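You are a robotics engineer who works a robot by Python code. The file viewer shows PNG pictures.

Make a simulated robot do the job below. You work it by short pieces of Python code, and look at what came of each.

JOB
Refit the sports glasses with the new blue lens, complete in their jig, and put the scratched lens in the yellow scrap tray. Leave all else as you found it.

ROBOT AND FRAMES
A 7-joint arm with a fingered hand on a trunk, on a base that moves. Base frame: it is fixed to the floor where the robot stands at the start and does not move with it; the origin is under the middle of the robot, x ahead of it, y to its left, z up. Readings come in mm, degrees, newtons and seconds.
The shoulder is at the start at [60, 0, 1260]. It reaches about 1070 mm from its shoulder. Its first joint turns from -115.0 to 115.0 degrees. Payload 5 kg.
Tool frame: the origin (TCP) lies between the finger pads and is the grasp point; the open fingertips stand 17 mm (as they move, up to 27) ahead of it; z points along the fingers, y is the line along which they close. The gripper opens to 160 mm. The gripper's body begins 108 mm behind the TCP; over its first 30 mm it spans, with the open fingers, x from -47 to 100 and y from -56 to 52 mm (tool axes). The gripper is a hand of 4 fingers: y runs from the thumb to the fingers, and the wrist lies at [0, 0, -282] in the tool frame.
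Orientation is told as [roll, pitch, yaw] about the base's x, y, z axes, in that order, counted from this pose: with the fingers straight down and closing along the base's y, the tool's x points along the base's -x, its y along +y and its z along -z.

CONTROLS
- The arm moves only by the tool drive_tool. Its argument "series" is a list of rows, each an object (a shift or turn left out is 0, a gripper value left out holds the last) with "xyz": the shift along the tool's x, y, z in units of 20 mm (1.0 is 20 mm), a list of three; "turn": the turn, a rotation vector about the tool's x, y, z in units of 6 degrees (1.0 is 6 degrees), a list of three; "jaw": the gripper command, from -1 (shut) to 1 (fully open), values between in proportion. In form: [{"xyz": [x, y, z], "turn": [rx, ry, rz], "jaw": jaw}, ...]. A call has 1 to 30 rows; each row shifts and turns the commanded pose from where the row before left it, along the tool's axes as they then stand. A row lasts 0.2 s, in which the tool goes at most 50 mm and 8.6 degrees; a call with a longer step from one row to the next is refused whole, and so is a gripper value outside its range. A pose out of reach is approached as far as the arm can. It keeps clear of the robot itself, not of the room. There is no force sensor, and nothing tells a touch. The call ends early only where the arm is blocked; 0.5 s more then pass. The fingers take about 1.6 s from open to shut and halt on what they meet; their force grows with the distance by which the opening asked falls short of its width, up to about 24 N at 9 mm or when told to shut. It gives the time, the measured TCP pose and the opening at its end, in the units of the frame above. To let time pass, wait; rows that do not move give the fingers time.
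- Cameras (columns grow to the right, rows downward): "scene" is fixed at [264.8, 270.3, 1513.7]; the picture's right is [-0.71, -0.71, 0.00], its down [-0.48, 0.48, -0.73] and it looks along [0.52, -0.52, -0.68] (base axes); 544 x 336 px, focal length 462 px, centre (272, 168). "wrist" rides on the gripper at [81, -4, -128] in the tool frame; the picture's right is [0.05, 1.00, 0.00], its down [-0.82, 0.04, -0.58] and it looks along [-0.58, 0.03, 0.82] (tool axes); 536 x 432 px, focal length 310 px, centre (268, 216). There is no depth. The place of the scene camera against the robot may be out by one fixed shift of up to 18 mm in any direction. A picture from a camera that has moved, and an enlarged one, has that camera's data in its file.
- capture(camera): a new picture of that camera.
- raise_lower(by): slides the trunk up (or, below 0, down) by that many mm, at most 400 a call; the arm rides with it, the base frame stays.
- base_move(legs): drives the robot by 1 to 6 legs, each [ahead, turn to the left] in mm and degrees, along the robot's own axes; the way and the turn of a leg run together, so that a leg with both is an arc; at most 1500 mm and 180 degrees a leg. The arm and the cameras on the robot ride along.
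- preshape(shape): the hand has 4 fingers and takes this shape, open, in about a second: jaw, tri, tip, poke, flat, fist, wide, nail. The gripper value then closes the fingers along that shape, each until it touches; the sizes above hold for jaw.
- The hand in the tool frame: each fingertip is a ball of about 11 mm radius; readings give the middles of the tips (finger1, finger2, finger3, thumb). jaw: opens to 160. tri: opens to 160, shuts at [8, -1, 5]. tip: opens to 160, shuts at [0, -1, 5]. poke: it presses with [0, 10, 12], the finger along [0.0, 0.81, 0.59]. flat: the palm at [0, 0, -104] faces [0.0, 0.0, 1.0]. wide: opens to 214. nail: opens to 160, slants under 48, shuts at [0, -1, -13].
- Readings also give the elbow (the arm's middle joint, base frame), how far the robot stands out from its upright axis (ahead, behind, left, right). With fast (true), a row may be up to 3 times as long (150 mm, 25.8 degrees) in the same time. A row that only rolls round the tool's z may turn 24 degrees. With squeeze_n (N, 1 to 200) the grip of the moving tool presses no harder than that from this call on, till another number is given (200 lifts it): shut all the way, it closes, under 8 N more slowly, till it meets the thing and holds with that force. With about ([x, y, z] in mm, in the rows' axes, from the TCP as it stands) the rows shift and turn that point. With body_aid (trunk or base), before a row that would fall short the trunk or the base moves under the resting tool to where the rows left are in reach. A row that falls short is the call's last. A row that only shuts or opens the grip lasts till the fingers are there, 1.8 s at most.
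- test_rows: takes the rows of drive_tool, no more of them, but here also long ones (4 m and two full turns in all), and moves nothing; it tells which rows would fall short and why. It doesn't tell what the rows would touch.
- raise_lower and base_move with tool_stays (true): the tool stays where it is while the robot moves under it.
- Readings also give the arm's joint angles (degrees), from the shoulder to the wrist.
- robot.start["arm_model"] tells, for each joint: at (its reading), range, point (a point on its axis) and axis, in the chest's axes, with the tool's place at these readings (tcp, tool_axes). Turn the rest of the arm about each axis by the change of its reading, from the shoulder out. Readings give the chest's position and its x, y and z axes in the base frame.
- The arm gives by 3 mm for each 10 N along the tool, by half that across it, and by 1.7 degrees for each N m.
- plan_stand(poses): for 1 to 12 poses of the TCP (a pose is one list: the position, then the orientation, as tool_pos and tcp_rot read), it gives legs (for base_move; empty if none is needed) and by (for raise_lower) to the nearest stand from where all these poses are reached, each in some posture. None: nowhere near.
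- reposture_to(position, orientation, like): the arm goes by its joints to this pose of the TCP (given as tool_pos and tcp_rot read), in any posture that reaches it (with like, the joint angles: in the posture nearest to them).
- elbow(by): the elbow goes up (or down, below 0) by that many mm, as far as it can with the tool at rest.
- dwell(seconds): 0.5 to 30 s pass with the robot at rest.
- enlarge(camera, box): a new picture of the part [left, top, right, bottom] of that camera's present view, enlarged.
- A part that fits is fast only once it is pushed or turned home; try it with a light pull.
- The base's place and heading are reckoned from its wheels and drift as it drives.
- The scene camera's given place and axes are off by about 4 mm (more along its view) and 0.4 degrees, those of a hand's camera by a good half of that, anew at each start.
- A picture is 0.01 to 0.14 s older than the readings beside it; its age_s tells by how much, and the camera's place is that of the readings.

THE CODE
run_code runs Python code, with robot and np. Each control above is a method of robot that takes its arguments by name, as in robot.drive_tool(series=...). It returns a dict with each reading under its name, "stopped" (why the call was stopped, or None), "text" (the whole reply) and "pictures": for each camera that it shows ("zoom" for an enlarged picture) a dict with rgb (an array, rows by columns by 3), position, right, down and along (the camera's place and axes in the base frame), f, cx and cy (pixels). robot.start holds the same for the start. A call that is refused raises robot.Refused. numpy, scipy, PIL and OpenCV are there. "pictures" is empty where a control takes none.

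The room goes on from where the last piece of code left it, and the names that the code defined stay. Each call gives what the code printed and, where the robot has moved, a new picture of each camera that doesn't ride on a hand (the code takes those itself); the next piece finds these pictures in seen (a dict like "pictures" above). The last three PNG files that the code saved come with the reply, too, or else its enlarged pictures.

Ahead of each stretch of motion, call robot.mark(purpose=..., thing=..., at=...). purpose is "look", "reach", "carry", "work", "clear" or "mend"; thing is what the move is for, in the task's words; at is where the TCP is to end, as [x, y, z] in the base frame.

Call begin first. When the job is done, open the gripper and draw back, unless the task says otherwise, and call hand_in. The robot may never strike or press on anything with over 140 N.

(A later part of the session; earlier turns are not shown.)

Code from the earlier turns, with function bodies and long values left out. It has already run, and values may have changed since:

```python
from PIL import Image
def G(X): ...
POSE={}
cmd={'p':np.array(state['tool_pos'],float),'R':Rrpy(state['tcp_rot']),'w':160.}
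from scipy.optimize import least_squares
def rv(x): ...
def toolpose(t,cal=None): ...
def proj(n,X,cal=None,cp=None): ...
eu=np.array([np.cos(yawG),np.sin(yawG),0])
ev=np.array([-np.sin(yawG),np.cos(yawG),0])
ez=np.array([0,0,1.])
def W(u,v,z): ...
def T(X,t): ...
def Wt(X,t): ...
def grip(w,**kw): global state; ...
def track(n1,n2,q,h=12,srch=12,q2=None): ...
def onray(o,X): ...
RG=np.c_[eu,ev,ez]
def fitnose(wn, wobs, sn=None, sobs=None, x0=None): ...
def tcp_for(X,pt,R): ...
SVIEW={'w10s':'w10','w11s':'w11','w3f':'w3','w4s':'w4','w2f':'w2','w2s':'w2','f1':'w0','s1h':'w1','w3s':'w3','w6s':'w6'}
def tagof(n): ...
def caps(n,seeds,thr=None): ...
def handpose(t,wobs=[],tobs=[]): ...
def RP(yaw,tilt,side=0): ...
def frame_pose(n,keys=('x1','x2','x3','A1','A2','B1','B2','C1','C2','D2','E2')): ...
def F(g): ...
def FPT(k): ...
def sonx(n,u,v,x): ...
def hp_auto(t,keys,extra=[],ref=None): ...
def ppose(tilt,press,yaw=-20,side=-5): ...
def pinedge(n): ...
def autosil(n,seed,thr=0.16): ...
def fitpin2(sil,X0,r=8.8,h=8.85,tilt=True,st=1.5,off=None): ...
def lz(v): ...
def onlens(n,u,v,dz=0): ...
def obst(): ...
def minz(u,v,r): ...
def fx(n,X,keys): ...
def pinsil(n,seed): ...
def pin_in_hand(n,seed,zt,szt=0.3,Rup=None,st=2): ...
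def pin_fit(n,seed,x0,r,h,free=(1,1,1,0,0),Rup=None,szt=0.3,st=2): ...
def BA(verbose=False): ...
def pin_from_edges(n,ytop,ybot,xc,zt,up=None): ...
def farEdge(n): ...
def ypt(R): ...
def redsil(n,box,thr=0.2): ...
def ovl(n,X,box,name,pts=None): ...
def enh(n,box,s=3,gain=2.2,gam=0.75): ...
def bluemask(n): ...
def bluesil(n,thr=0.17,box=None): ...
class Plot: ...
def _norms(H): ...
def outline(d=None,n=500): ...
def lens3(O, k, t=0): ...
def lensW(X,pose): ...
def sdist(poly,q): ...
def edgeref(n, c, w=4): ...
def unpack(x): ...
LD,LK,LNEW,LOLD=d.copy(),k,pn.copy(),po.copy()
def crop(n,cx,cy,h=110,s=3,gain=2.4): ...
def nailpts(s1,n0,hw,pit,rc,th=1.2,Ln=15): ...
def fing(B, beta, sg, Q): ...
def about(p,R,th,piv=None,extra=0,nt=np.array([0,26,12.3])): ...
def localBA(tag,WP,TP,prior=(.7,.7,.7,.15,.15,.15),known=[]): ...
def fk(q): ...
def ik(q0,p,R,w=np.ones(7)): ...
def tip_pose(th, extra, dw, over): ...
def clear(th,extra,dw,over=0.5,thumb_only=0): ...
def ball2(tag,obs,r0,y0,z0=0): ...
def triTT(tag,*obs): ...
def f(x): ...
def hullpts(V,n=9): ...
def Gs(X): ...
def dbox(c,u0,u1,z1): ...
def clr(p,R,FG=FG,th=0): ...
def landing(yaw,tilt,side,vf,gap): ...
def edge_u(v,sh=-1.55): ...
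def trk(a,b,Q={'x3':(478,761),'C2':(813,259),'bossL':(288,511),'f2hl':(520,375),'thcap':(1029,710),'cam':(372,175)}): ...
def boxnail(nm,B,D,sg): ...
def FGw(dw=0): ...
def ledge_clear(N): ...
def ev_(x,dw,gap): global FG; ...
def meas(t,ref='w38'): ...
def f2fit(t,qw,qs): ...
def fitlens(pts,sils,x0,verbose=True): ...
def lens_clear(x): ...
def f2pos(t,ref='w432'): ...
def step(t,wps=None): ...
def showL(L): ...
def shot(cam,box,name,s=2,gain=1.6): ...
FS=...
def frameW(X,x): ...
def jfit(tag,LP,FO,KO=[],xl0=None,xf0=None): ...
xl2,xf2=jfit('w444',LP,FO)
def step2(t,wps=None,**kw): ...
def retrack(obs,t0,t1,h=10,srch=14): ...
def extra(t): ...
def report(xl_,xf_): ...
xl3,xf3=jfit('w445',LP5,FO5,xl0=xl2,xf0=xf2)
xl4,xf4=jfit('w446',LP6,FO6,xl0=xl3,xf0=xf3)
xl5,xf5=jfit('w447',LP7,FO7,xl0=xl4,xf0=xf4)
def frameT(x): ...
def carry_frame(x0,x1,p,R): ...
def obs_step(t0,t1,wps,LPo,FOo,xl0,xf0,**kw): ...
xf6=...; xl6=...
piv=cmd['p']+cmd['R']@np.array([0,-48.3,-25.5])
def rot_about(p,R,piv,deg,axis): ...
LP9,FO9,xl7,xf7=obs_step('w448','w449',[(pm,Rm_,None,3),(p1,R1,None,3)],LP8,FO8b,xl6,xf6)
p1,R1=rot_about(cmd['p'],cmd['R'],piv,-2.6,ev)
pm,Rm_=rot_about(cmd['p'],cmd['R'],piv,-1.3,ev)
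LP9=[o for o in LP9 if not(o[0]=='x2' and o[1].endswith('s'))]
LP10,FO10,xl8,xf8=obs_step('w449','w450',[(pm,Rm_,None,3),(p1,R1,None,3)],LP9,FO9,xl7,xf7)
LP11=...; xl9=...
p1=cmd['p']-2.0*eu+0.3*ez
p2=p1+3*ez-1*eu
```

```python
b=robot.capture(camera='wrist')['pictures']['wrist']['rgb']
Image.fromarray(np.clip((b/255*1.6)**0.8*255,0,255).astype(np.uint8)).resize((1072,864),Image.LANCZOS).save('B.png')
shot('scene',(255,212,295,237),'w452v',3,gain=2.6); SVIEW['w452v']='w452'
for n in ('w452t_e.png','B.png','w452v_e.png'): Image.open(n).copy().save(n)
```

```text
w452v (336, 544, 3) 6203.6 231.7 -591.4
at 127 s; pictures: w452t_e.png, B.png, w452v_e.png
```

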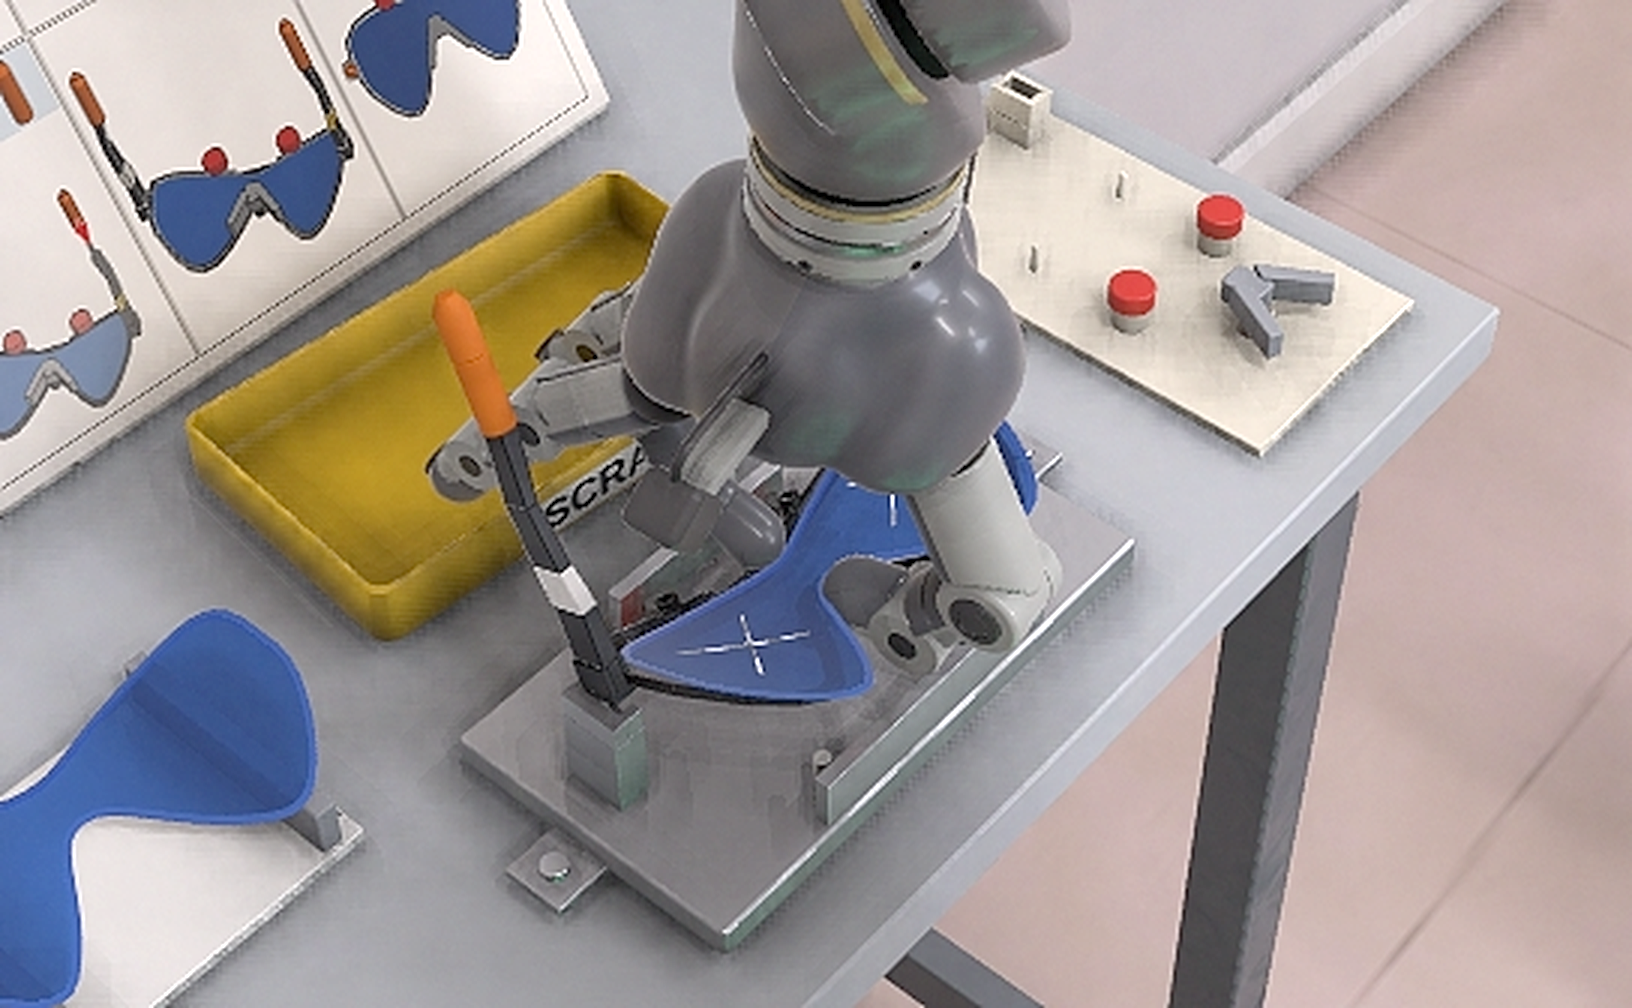

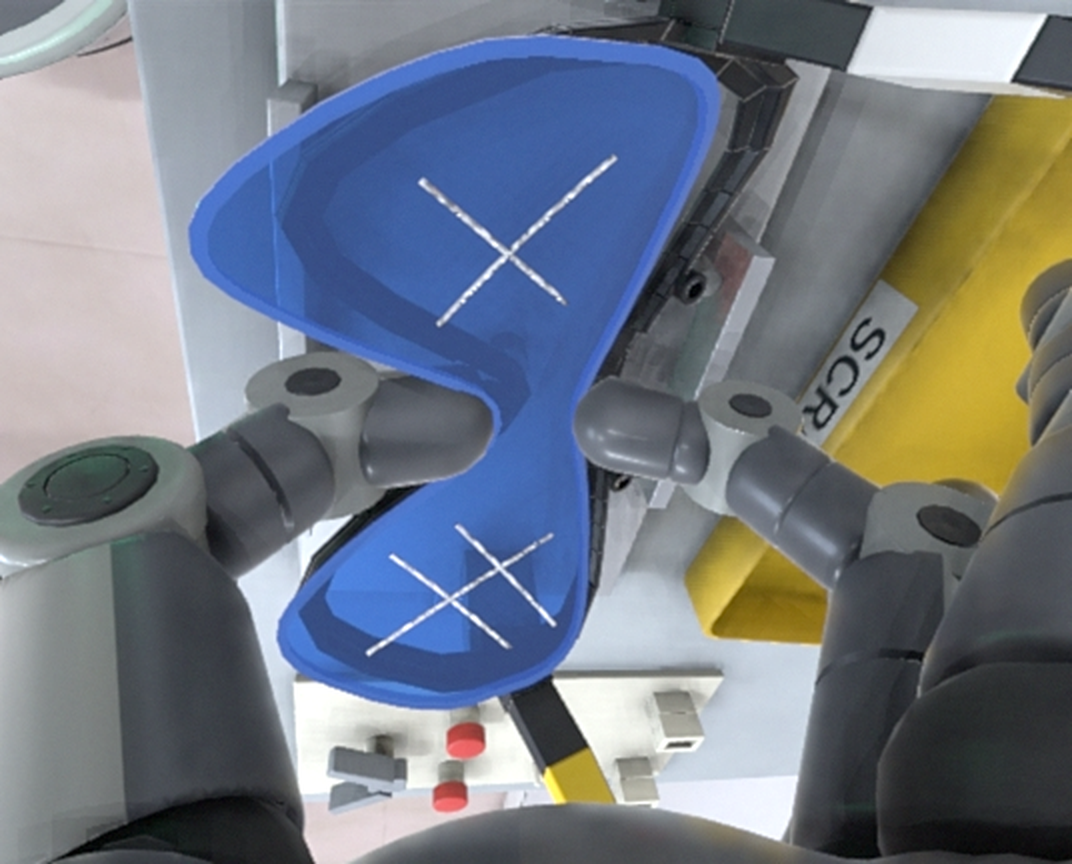

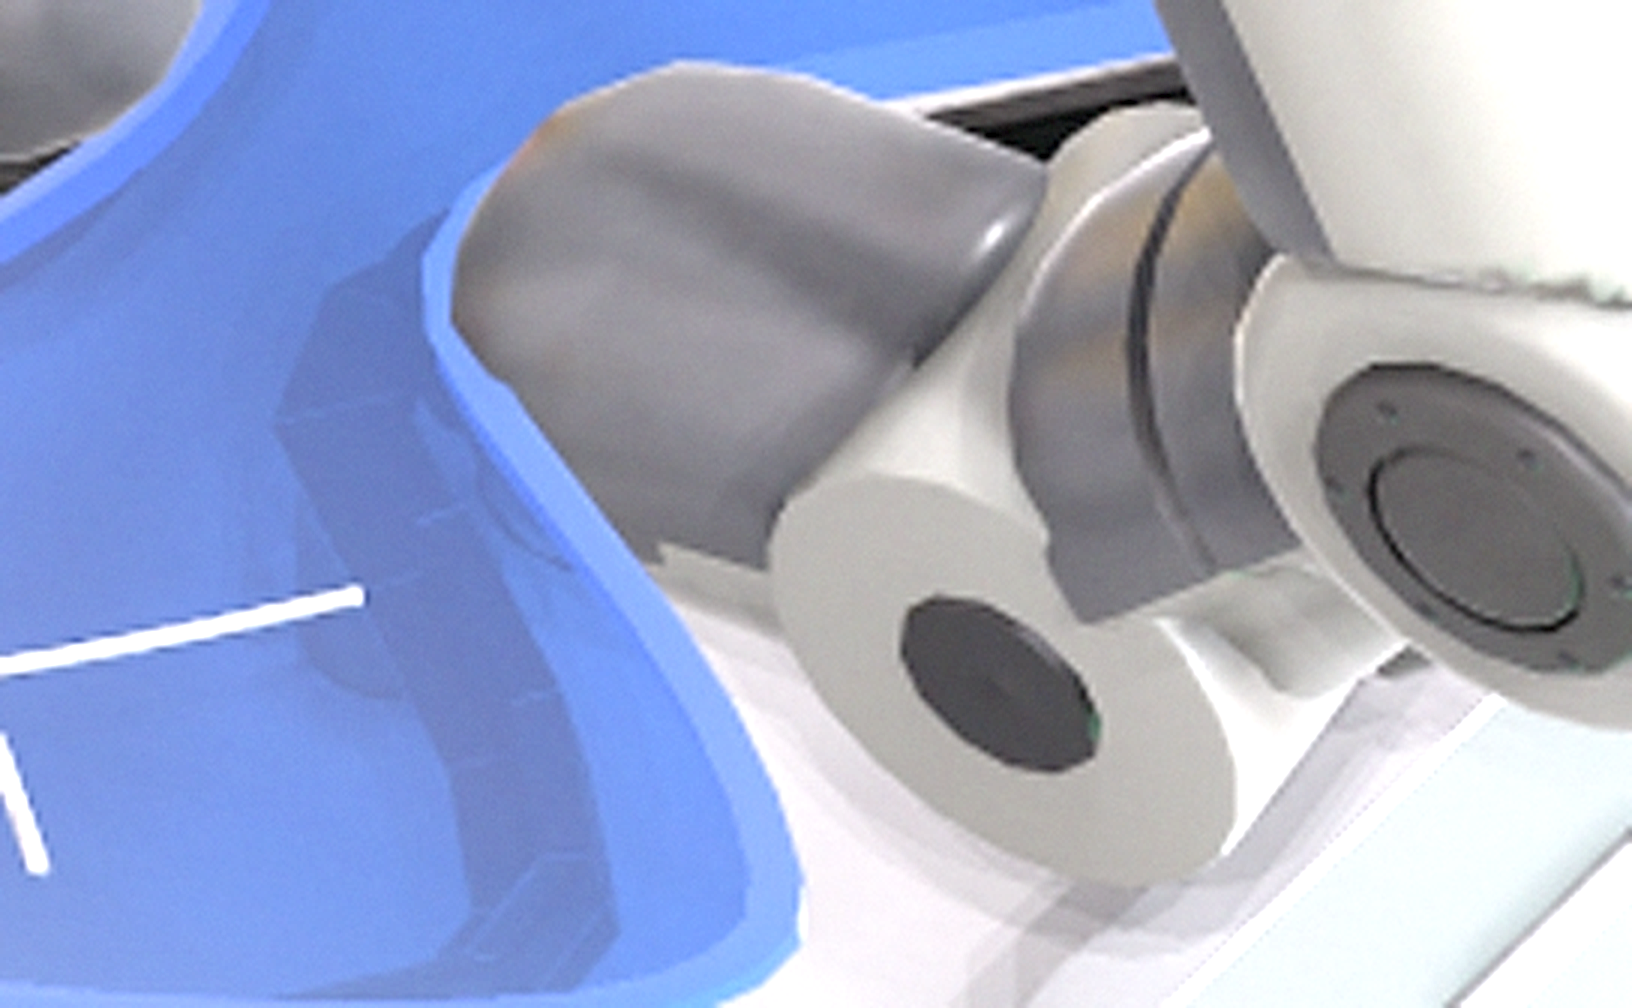

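```python
LP12=[('D1','w452s',612,783),('D2','w452s',552,610),('E1','w452s',360,722),('E2','w452s',758,662),('x3','w452s',584,695),('B1','w452s',1017,336),
 ('D1','w452',421,181),('D2','w452',564,302),('E1','w452',615,157),('E2','w452',439,324),('x3','w452',509,254),('A1','w452',391,557),('A2','w452',509,647),('B1','w452',457,526),('B2','w452',554,625),('C1','w452',368,654),('C2','w452',552,536),('x1','w452',449,598),('x2','w452',499,568),('D2','w452a',631,148),('E2','w452a',196,217)]
FO12=[('pl','w452s',328,558),('pr','w452s',696,243),('pl','w452',690,289),('pr','w452a',810,744),('tl','w452t',449,298)]
xl10,xf10=jfit('w452',LP12,FO12,xl0=xl9,xf0=xf7); report(xl10,xf10)
def lens_in_tool(t,xl_):
    p,R=toolpose(t)
    out={nm:T(lensW(np.array([X],float),xl_)[0],t) for nm,X in (('back',[11.8,0,0]),('apex',[-12,0,0]),('tipL',[-62.5,46,8.5]),('tipR',[-62.5,-46,8.5]))}
    return out
for t,x in (('w447',xl5),('w448',xl6),('w449',xl7),('w450',xl8),('w451',xl9),('w452',xl10)):
    print(t,lens_in_tool(t,x))
for t,x in (('w444',xf2),('w445',xf3),('w446',xf4),('w447',xf5),('w448',xf6),('w449',xf7),('w451',xf6),('w452',xf10)):
    print(t,'boss top front',T(frameW([-48.5,0.5,834.6],x),t),'bottom front',T(frameW([-48.5,0.5,825.8],x),t),np.array(POSE[t]['tips'])[3])
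for X in ([-39,80,852],[-27,80,852],[3.5,30,829],[-4.5,30,829],[-90,46,838],[-36,0,897],[-37,0,875]):
    print(X,G(frameW(X,xf6)),G(frameW(X,xf10)))
```

```text
hand [-38.78   1.89 835.68] [ 0.46 -0.    0.31 -0.06 -0.1   0.03]
lens [-40.05   1.07 849.15  -0.76  17.19   4.36] [0.42 0.5  0.71 0.21 0.36 0.15]
frame [ 0.48  0.48  8.87 -0.21 21.76  0.34] [0.85 0.79 1.35 0.31 0.61 0.4 ]
[ 1.  0.  1. -0. -1. -2. -1.  0. -2.  0.  1. -1.  1. -0.  3.  2.  1.  0. -1.  1. -0. -0.  0. -2.  0.  1. -0. -2.  1.  0.  0. -0.  0. -1.  2.  1.  1. -0. -4.
 -0. -0. -1.  1.  1.  0.  2.  2.  1.  1.  1.  0. -0.]
{'nb': array([-48.72,   0.85, 848.76]), 'pl': array([ -7.14,  30.69, 835.45]), 'pr': array([ -6.59, -29.61, 835.22])}
{'hingeL': array([ 1.14,  0.46, 10.75]), 'hingeR': array([ 2.17,  0.47, 11.16])}
{'back': array([-28.81,   1.93, 845.66]), 'apex': array([-51.48,   0.19, 852.7 ]), 'tipL': array([-100.61,   42.58,  875.68]), 'tipR': array([-93.53, -49.15, 875.84])}
w447 {'back': array([-2.45, 17.21, -7.7 ]), 'apex': array([ -0.59,  -5.37, -15.01]), 'tipL': array([ 48.52, -46.33, -40.47]), 'tipR': array([-42.99, -55.06, -36.73])}
w448 {'back': array([-1.98, 15.58, -8.69]), 'apex': array([ -0.23,  -6.98, -16.07]), 'tipL': array([ 48.79, -48.2 , -41.31]), 'tipR': array([-42.8 , -56.3 , -38.28])}
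w449 {'back': array([-2.07, 16.2 , -8.35]), 'apex': array([ -0.26,  -6.3 , -15.9 ]), 'tipL': array([ 48.88, -47.21, -41.39]), 'tipR': array([-42.7 , -55.53, -38.57])}
w450 {'back': array([-1.98, 15.13, -8.21]), 'apex': array([ -0.14,  -7.5 , -15.37]), 'tipL': array([ 49.21, -48.97, -39.51]), 'tipR': array([-42.42, -56.95, -37.83])}
w451 {'back': array([-2.86, 11.5 , -9.43]), 'apex': array([ -0.76, -11.25, -16.09]), 'tipL': array([ 49.25, -52.9 , -38.53]), 'tipR': array([-42.35, -61.44, -38.21])}
w452 {'back': array([-1.78, 11.13, -8.49]), 'apex': array([ -0.55, -10.38, -18.6 ]), 'tipL': array([ 47.43, -49.17, -49.11]), 'tipR': array([-44.3 , -55.68, -46.4 ])}
w444 boss top front [  1.35 -14.89 -19.01] bottom front [  1.84 -16.76 -10.43] [  0.5 -27.8 -14.2]
w445 boss top front [  0.79 -15.51 -19.09] bottom front [  1.3  -17.47 -10.52] [  0.5 -27.8 -14.2]
w446 boss top front [  0.66 -15.93 -18.24] bottom front [  1.15 -18.04  -9.71] [ -0.1 -28.1 -14.1]
w447 boss top front [  0.46 -12.89 -18.96] bottom front [  0.94 -15.03 -10.44] [  0.5 -25.7 -14.5]
w448 boss top front [  1.21 -14.39 -19.86] bottom front [  1.74 -17.07 -11.5 ] [  0.5 -25.7 -14.5]
w449 boss top front [  1.29 -13.85 -19.07] bottom front [  1.87 -16.93 -10.85] [  0.5 -25.7 -14.5]
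w451 boss top front [  1.76 -14.56 -16.52] bottom front [  2.39 -17.91  -8.41] [  0.  -24.1 -14. ]
w452 boss top front [  0.34 -11.73 -16.41] bottom front [  1.09 -16.05  -8.78] [  0.  -22.4 -14.1]
[-39, 80, 852] [-38.84  80.44 860.24] [-37.86  80.46 862.75]
[-27, 80, 852] [-27.23  80.41 857.18] [-26.72  80.52 858.3 ]
[3.5, 30, 829] [ -3.69  30.25 827.36] [ -6.6   30.57 825.76]
[-4.5, 30, 829] [-11.43  30.27 829.4 ] [-14.03  30.53 828.73]
[-90, 46, 838] [-91.78  46.53 859.84] [-90.2   46.14 868.75]
[-36, 0, 897] [-24.6    0.59 903.3 ] [-17.88   0.69 903.64]
[-37, 0, 875] [-31.18   0.51 882.28] [-26.96   0.58 883.57]
at 127 s; pictures: none, as the robot has not moved
```

```python
p1=cmd['p']-3.8*ez; p2=p1-3.5*eu
robot.mark(purpose='mend',thing='frame back into its jig',at=[float(x) for x in p2])
LP13,FO13,xl11,xf11=obs_step('w452','w453',[(p1,None,None,1.3),(p2,None,None,1.8),(p2,None,None,1)],LP12,FO12,xl10,xf10)
print(lens_in_tool('w453',xl11))
```

```text
t 128.1 stopped None pos [ 692.3 -144.4  830.6] rot [7.5, -2.2, -76.8] w 19.4 | err [0.34, -0.15, -0.74] [-0.0, 0.39, 0.04]
  tips [[29.9, 123.6, -12.6], [0.6, 20.0, -12.0], [-30.0, 121.8, -12.1], [0.8, -21.4, -14.8]] 
  q [19.4, 48.8, 0.7, 118.4, 15.4, 6.3, -50.6] chest [173.4, -0.9, 1259.1]
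w453a (432, 536, 3) 1039.8 261.3 288.0
w453s (336, 544, 3) 2769.5 302.0 -132.0
w453t (336, 544, 3) 912.3 285.8 94.9
w453u (336, 544, 3) 4185.0 516.8 -489.3
hand [-41.95   2.02 831.21] [-0.37 -0.24  0.24 -0.12 -0.11  0.03]
lens [-41.76   1.36 844.79   0.54  16.05   4.54] [0.42 0.49 0.7  0.21 0.37 0.15]
frame [ 0.39  0.3   8.1   0.61 20.98  0.89] [0.86 0.81 1.41 0.34 0.63 0.42]
[ 1. -2.  1.  1. -0. -2. -1.  1. -2.  0.  1. -0.  1. -0. -1. -1. -0.  2. -0.  0. -0.  0.  1. -2. -1.  1. -1. -1.  2.  2. -1.  0.  5. -2.  2.  2.  1.  0. -2.
  1.  0. -2.  1. -1. -1.  3.  1.  1. -0.  1. -1.  1.]
{'nb': array([-48.68,   0.73, 847.78]), 'pl': array([ -7.13,  31.04, 835.51]), 'pr': array([ -6.16, -29.24, 834.33])}
{'hingeL': array([ 0.45,  0.17, 11.17]), 'hingeR': array([2.56, 0.2 , 9.06])}
{'back': array([-30.46,   2.3 , 841.53]), 'apex': array([-53.25,   0.4 , 848.1 ]), 'tipL': array([-102.82,   42.26,  871.13]), 'tipR': array([-95.74, -49.45, 869.26])}
{'back': array([-1.79, 12.7 , -8.61]), 'apex': array([ -0.69,  -9.03, -18.26]), 'tipL': array([ 46.8 , -48.34, -48.88]), 'tipR': array([-44.82, -55.13, -44.07])}
at 128 s; pictures: scene, w453a.png, w453s.png, w453u_e.png
```

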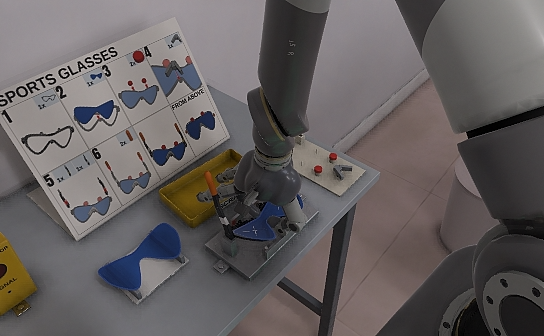

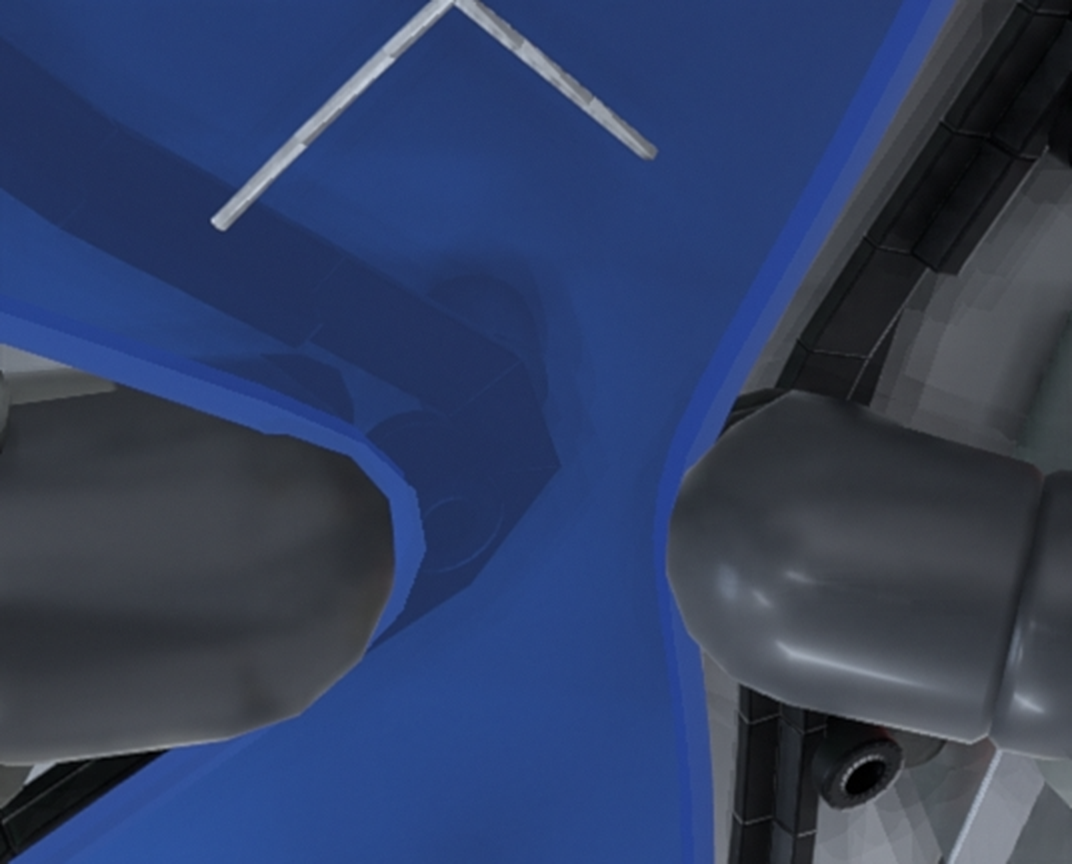

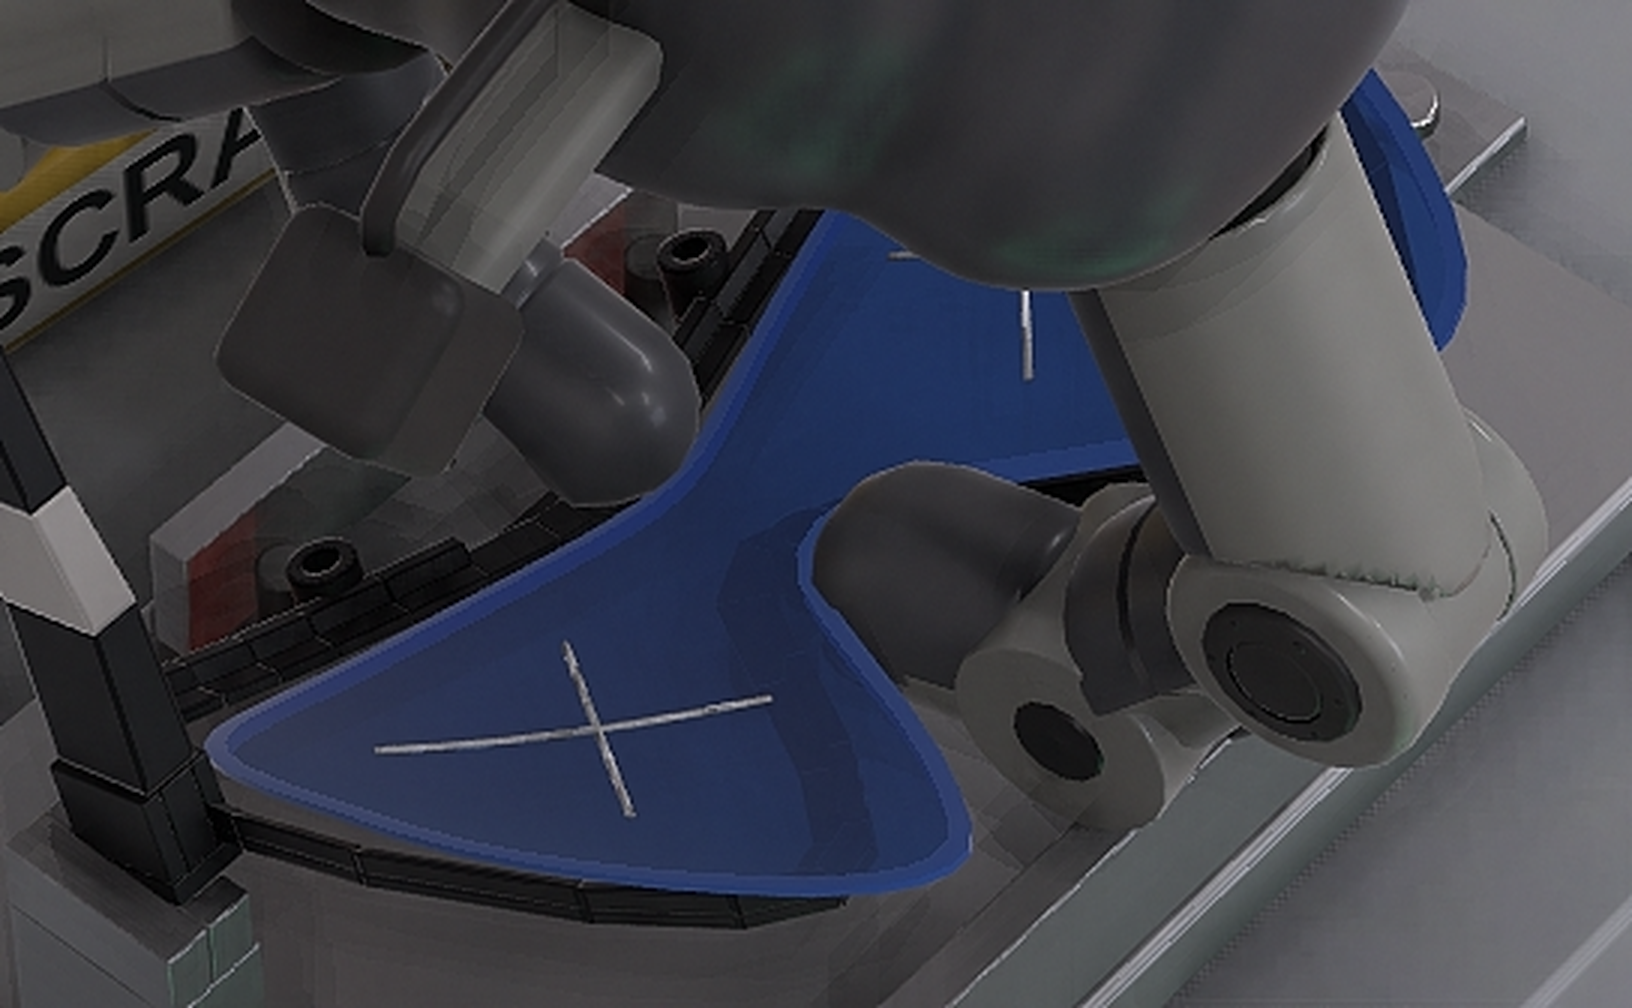

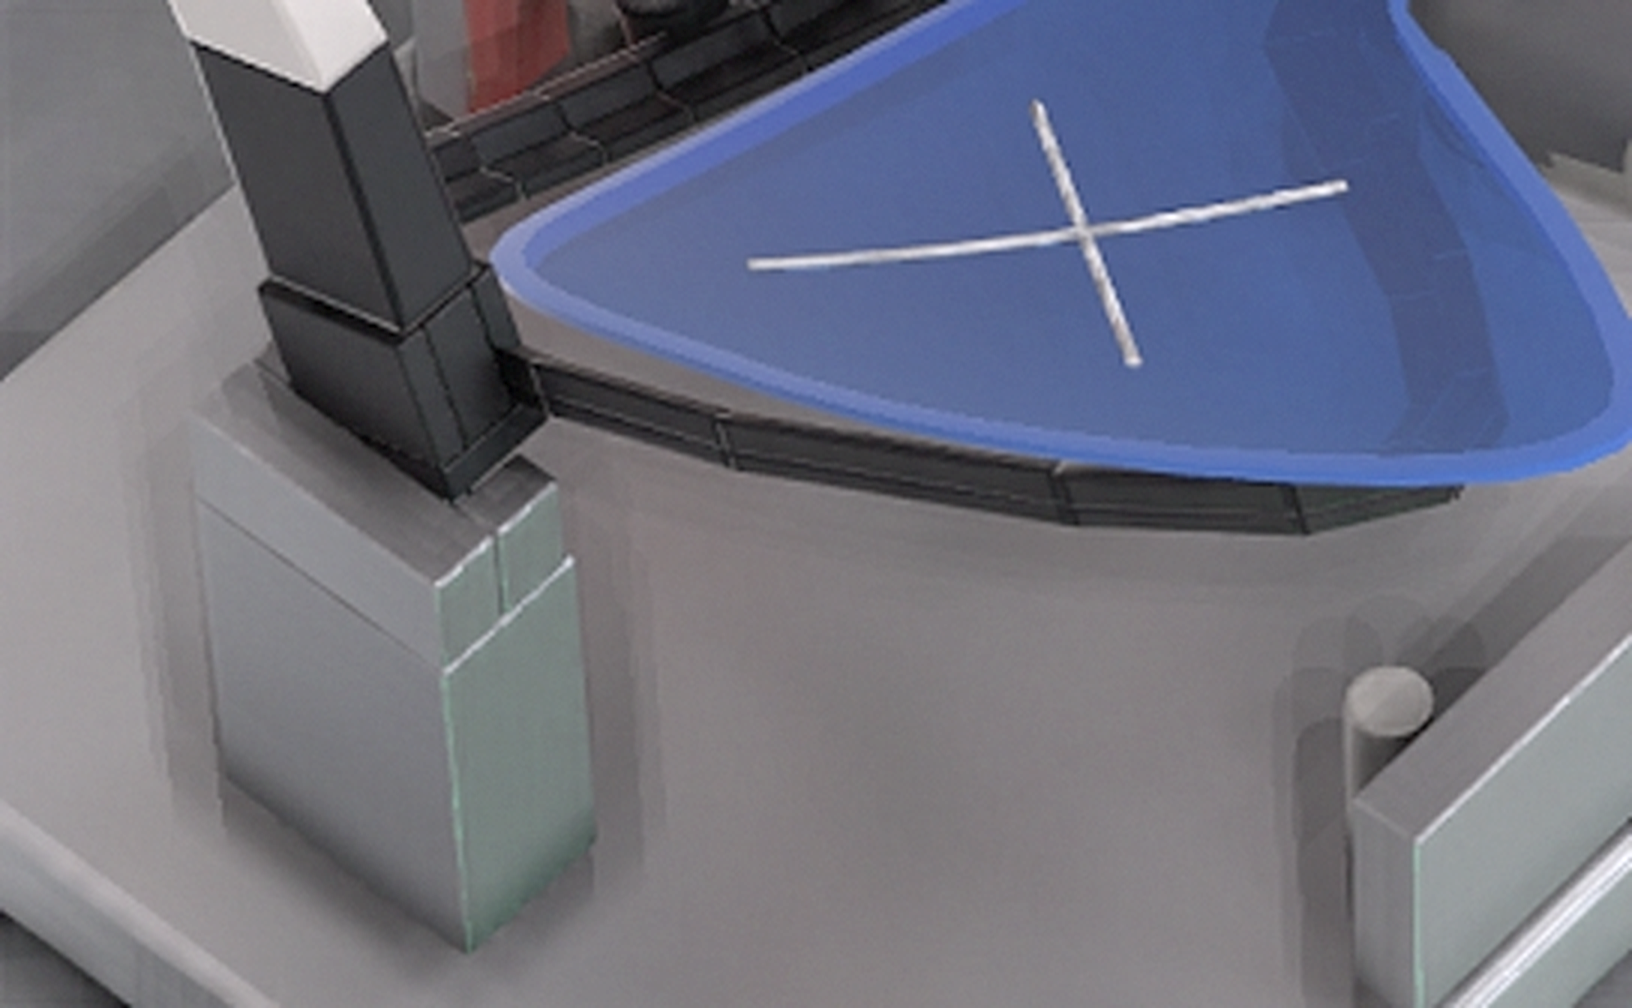

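```python
print(FO13)
# calibrate extra frame features from earlier poses
def calib(obs,prior,sd):
    def f(X):
        r=[(proj(n,frameW(X,x))-(u,v))/4 for n,u,v,x in obs]; r.append((X-prior)/np.array(sd)); return np.concatenate(r)
    s=least_squares(f,np.array(prior,float)); print(s.x,np.round(s.fun[:-3]*4)); return s.x
ps={'w444u':xf2,'w445u':xf3,'w446u':xf4,'w448u':xf6,'w452u':xf10}
FS['r3']=calib([(n,u,v,ps[n]) for n,u,v in (('w444u',1305,595),('w445u',1337,577),('w446u',1326,558),('w448u',1323,567),('w452u',1290,465))],[-84,57,840],[5,2,2])
FS['h2']=calib([(n,u,v,ps[n]) for n,u,v in (('w444u',416,335),('w445u',440,336),('w446u',431,324),('w448u',425,341),('w452u',383,300))],[-40,86,862],[3,1,3])
FS['r1']=calib([(n,u,v,ps[n]) for n,u,v in (('w444u',737,490),('w445u',763,485),('w446u',752,473),('w448u',749,483),('w452u',712,418))],[-52,76,850],[5,2,3])
Image.open('w453t_e.png').copy().save('w453t_e.png')
```

```text
[('pl', 'w453s', np.float64(325.0), np.float64(561.0)), ('pr', 'w453s', np.float64(692.25), np.float64(247.5)), ('pl', 'w453', np.float64(710.5), np.float64(298.5)), ('pr', 'w453a', np.float64(861.5), np.float64(773.0)), ('tl', 'w453t', np.float64(461.0), np.float64(292.0))]
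[-88.78  56.64 840.63] [  4.  -0.  -0.  -1.   1.   4. -10.  -1.   5.  -1.]
[-40.79  85.9  862.75] [  4.  -0.   2.   0.  -1.   6. -10.  -3.   5.  -2.]
[-59.19  77.46 851.58] [  2.  -0.   1.  -1.   2.   2. -10.  -2.   6.   1.]
at 128 s; pictures: w453t_e.png
```

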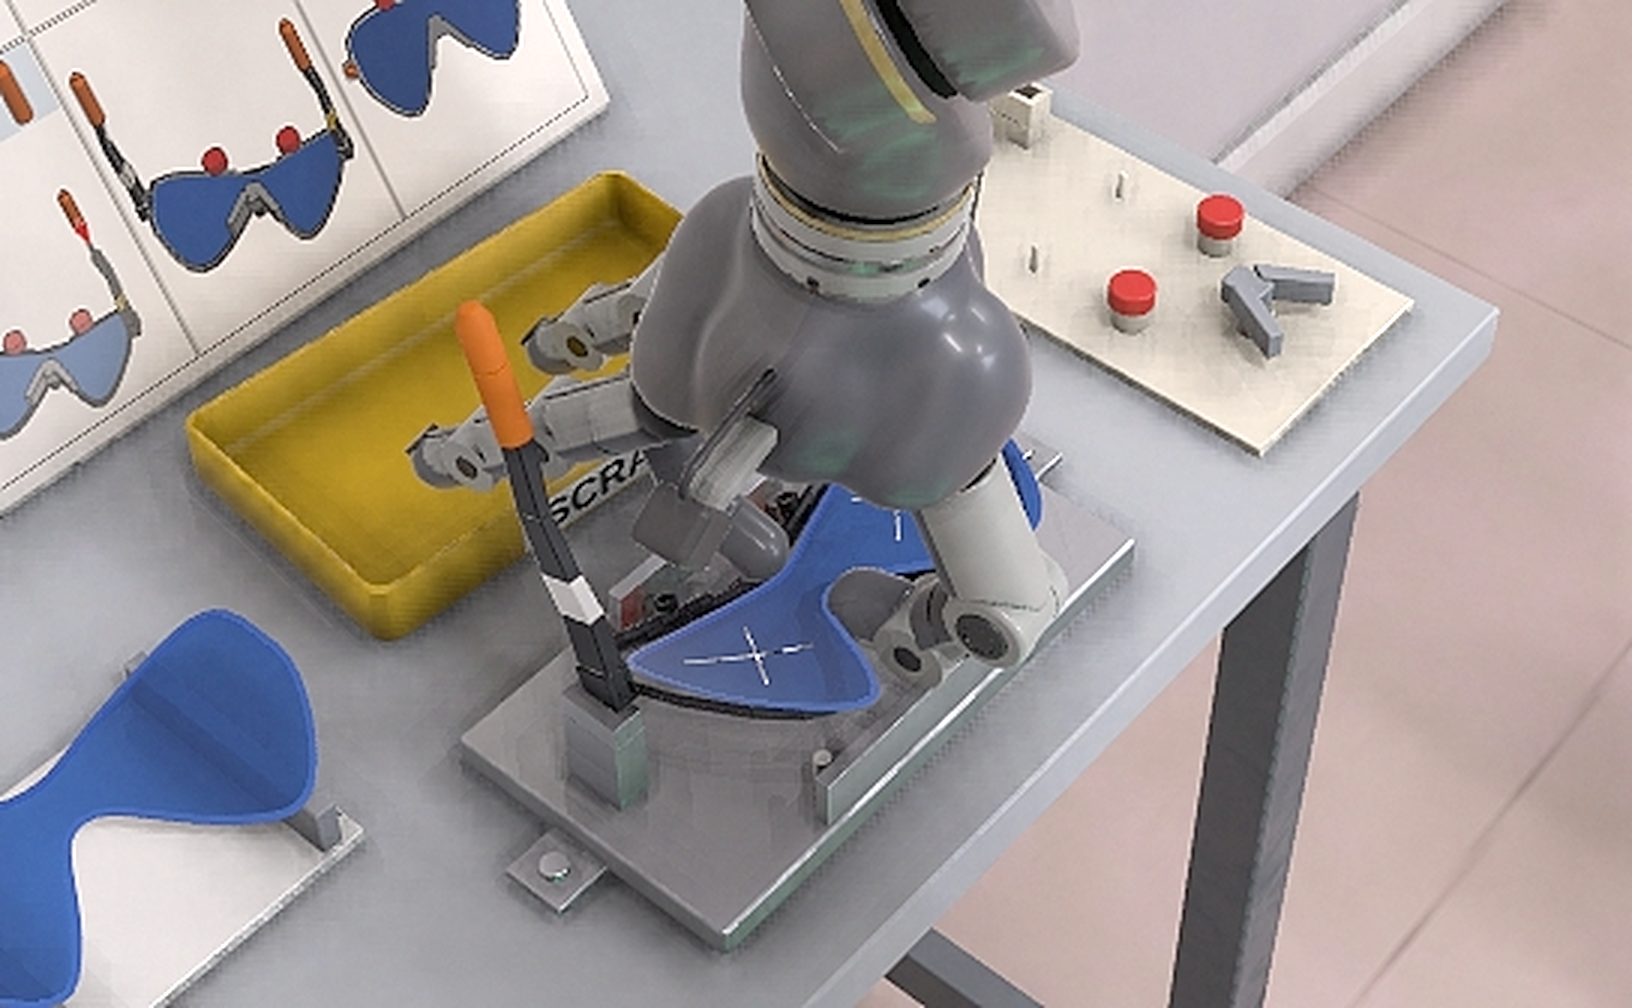

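```python
FO13=[o for o in FO13 if o[0]!='tl']+[('tl','w453t',473,309),('r3','w453u',1305,535),('h2','w453u',402,335),('r1','w453u',731,469)]
xl11,xf11=jfit('w453',LP13,FO13,xl0=xl11,xf0=xf11); report(xl11,xf11)
def gaps(xl_,xf_):
    Qi=(RG@rv(xl_[3:6])); o=W(*xl_[:3])
    out={}
    for nm,X in (('boss back',[-40.1,0.5,834.6]),('boss front',[-48.5,0.5,834.6]),('rim tipL',[-89,46,840.9]),('rim tipR',[-89,-46,840.9]),('rim notchL',[-58,16.5,833.5]),('rim notchR',[-58,-16.5,833.5]),('rim outL',[-60,72,853.2]),('rim outR',[-60,-72,853.2])):
        q=Qi.T@(frameW(X,xf_)-o); out[nm]=round(float(LK*q[1]**2-0.8-q[2]),1)
    return out
for t,a,b in (('w448',xl6,xf6),('w449',xl7,xf7),('w451',xl9,xf6),('w452',xl10,xf10),('w453',xl11,xf11)): print(t,gaps(a,b))
for X in ([-39,80,852],[-27,80,852],[3.5,30,829],[-36,0,897],[-37,0,875]):
    print(X,G(frameW(X,xf11)))
t='w453'; print('boss top front',T(frameW([-48.5,0.5,834.6],xf11),t),'bottom front',T(frameW([-48.5,0.5,825.8],xf11),t))
print(G(Wt([0,-44,-26],t)),G(Wt([0,-22.3,-19.5],t)))
```

```text
hand [-41.93   2.01 831.24] [-0.35 -0.25  0.27 -0.12 -0.13  0.02]
lens [-41.74   1.33 844.78   0.52  16.03   4.53] [0.41 0.48 0.68 0.21 0.37 0.15]
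frame [ 0.17  0.11  5.47 -0.13 18.19  0.06] [0.63 0.68 1.05 0.15 0.17 0.09]
[ 1. -2.  1.  1. -0. -2. -1.  1. -2.  0.  1. -1.  1. -0. -1. -1. -0.  2. -0.  0. -0.  0.  1. -2. -1.  1. -1. -1.  2.  2. -1. -0.  5. -2.  2.  2.  1.  0. -2.
  1.  0. -2. -1.  0.  0.  2.  2.  1. -0.  1. -1.  0. -0. -0.  2.  1. -1. -0.]
{'nb': array([-48.38,   0.57, 844.36]), 'pl': array([ -5.9 ,  30.21, 833.7 ]), 'pr': array([ -5.63, -30.09, 833.45])}
{'hingeL': array([0.98, 0.11, 7.08]), 'hingeR': array([1.2 , 0.11, 7.4 ])}
{'back': array([-30.44,   2.27, 841.52]), 'apex': array([-53.24,   0.38, 848.08]), 'tipL': array([-102.8 ,   42.25,  871.09]), 'tipR': array([-95.74, -49.46, 869.24])}
w448 {'boss back': -2.1, 'boss front': -2.0, 'rim tipL': 1.1, 'rim tipR': -0.8, 'rim notchL': 0.2, 'rim notchR': 0.1, 'rim outL': 0.4, 'rim outR': -0.5}
w449 {'boss back': -1.0, 'boss front': -1.3, 'rim tipL': 0.1, 'rim tipR': -1.7, 'rim notchL': 0.6, 'rim notchR': 0.4, 'rim outL': 0.6, 'rim outR': -0.2}
w451 {'boss back': 0.7, 'boss front': -0.2, 'rim tipL': -2.6, 'rim tipR': -2.6, 'rim notchL': 0.7, 'rim notchR': 1.1, 'rim outL': -0.4, 'rim outR': 1.6}
w452 {'boss back': 2.5, 'boss front': 1.8, 'rim tipL': 0.8, 'rim tipR': 0.6, 'rim notchL': 3.0, 'rim notchR': 3.4, 'rim outL': 1.8, 'rim outR': 4.1}
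w453 {'boss back': 1.6, 'boss front': 1.3, 'rim tipL': 2.9, 'rim tipR': 0.8, 'rim notchL': 3.1, 'rim notchR': 3.0, 'rim outL': 3.1, 'rim outR': 2.5}
[-39, 80, 852] [-38.02  80.11 859.08]
[-27, 80, 852] [-26.62  80.12 855.33]
[3.5, 30, 829] [ -4.75  30.09 824.06]
[-36, 0, 897] [-21.01   0.22 901.06]
[-37, 0, 875] [-28.83   0.17 880.47]
boss top front [ -0.55  -8.48 -15.72] bottom front [  0.17 -12.31  -7.83]
[-88.69  -3.88 851.02] [-66.51  -0.84 847.52]
at 128 s; pictures: none, as the robot has not moved
```

```python
robot.mark(purpose='carry',thing='scratched lens',at=[float(x) for x in cmd['p']-4*eu+1*ez])
r=grip(0,squeeze_n=3)
p1=cmd['p']-4*eu+1.2*ez
LP14,FO14,xl12,xf12=obs_step('w453','w454',[(p1,None,None,1.4),(p1,None,None,1)],LP13,FO13,xl11,xf11)
print(lens_in_tool('w454',xl12)); print(gaps(xl12,xf12))
```

```text
t 128.8 stopped None pos [ 691.9 -144.5  830.6] rot [7.4, -2.2, -76.8] w 16.3 | err [-0.06, -0.25, -0.74] [-0.03, 0.48, 0.04]
  tips [[29.6, 115.8, -7.2], [0.5, 18.5, -12.4], [-30.3, 114.4, -7.7], [0.1, -20.4, -13.7]] 
  q [19.3, 48.8, 0.6, 118.4, 15.4, 6.5, -50.6] chest [173.3, -1.0, 1259.1]
t 129.8 stopped None pos [ 686.5 -145.   831.8] rot [7.5, -2.2, -76.8] w 15.4 | err [-1.47, -0.41, -0.74] [-0.0, 0.39, 0.04]
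  tips [[29.6, 110.8, -2.8], [0.1, 19.5, -10.8], [-30.0, 111.2, -3.8], [0.6, -20.7, -13.2]] 
  q [19.9, 48.6, 1.0, 119.1, 15.4, 5.8, -50.7] chest [173.3, -0.9, 1259.1]
w454a (432, 536, 3) 1039.8 261.3 288.0
w454s (336, 544, 3) 2769.5 302.0 -132.0
w454t (336, 544, 3) 912.3 285.8 94.9
w454u (336, 544, 3) 4185.0 516.8 -489.3
hand [-46.24   2.25 832.57] [ 0.23  0.09  0.4  -0.09 -0.08  0.03]
lens [-45.89   1.49 845.94   1.01  21.5    4.93] [0.41 0.48 0.67 0.2  0.37 0.16]
frame [-0.34  0.63  6.37 -0.17 18.17  0.07] [0.63 0.67 1.04 0.15 0.17 0.09]
[ 1. -2.  2.  3.  1. -3. -2.  0. -2.  1.  1. -0.  0. -1.  1. -0. -0.  1.  0. -1. -0. -0.  1. -1.  1.  1. -0. -1.  1.  1. -2.  1.  8. -5.  2.  2.  1. -0. -2.
  2. -0. -2. -1.  0.  1.  1.  2.  1. -0.  0. -1.  0. -0. -0.  2.  1. -1. -0.]
{'nb': array([-48.88,   1.08, 845.26]), 'pl': array([ -6.41,  30.72, 834.6 ]), 'pr': array([ -6.12, -29.58, 834.38])}
{'hingeL': array([0.45, 0.64, 7.93]), 'hingeR': array([0.71, 0.64, 8.36])}
{'back': array([-34.95,   2.52, 841.63]), 'apex': array([-57.01,   0.44, 850.32]), 'tipL': array([-104.41,   41.85,  878.2 ]), 'tipR': array([-96.98, -49.8 , 875.15])}
{'back': array([-1.71, 12.33, -7.4 ]), 'apex': array([ -0.98,  -8.42, -19.04]), 'tipL': array([ 45.58, -45.04, -54.1 ]), 'tipR': array([-45.99, -51.62, -48.14])}
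{'boss back': 0.7, 'boss front': 1.2, 'rim tipL': 7.0, 'rim tipR': 4.3, 'rim notchL': 4.0, 'rim notchR': 3.8, 'rim outL': 4.6, 'rim outR': 3.0}
at 130 s; pictures: scene, w454a.png, w454s.png, w454u_e.png
```

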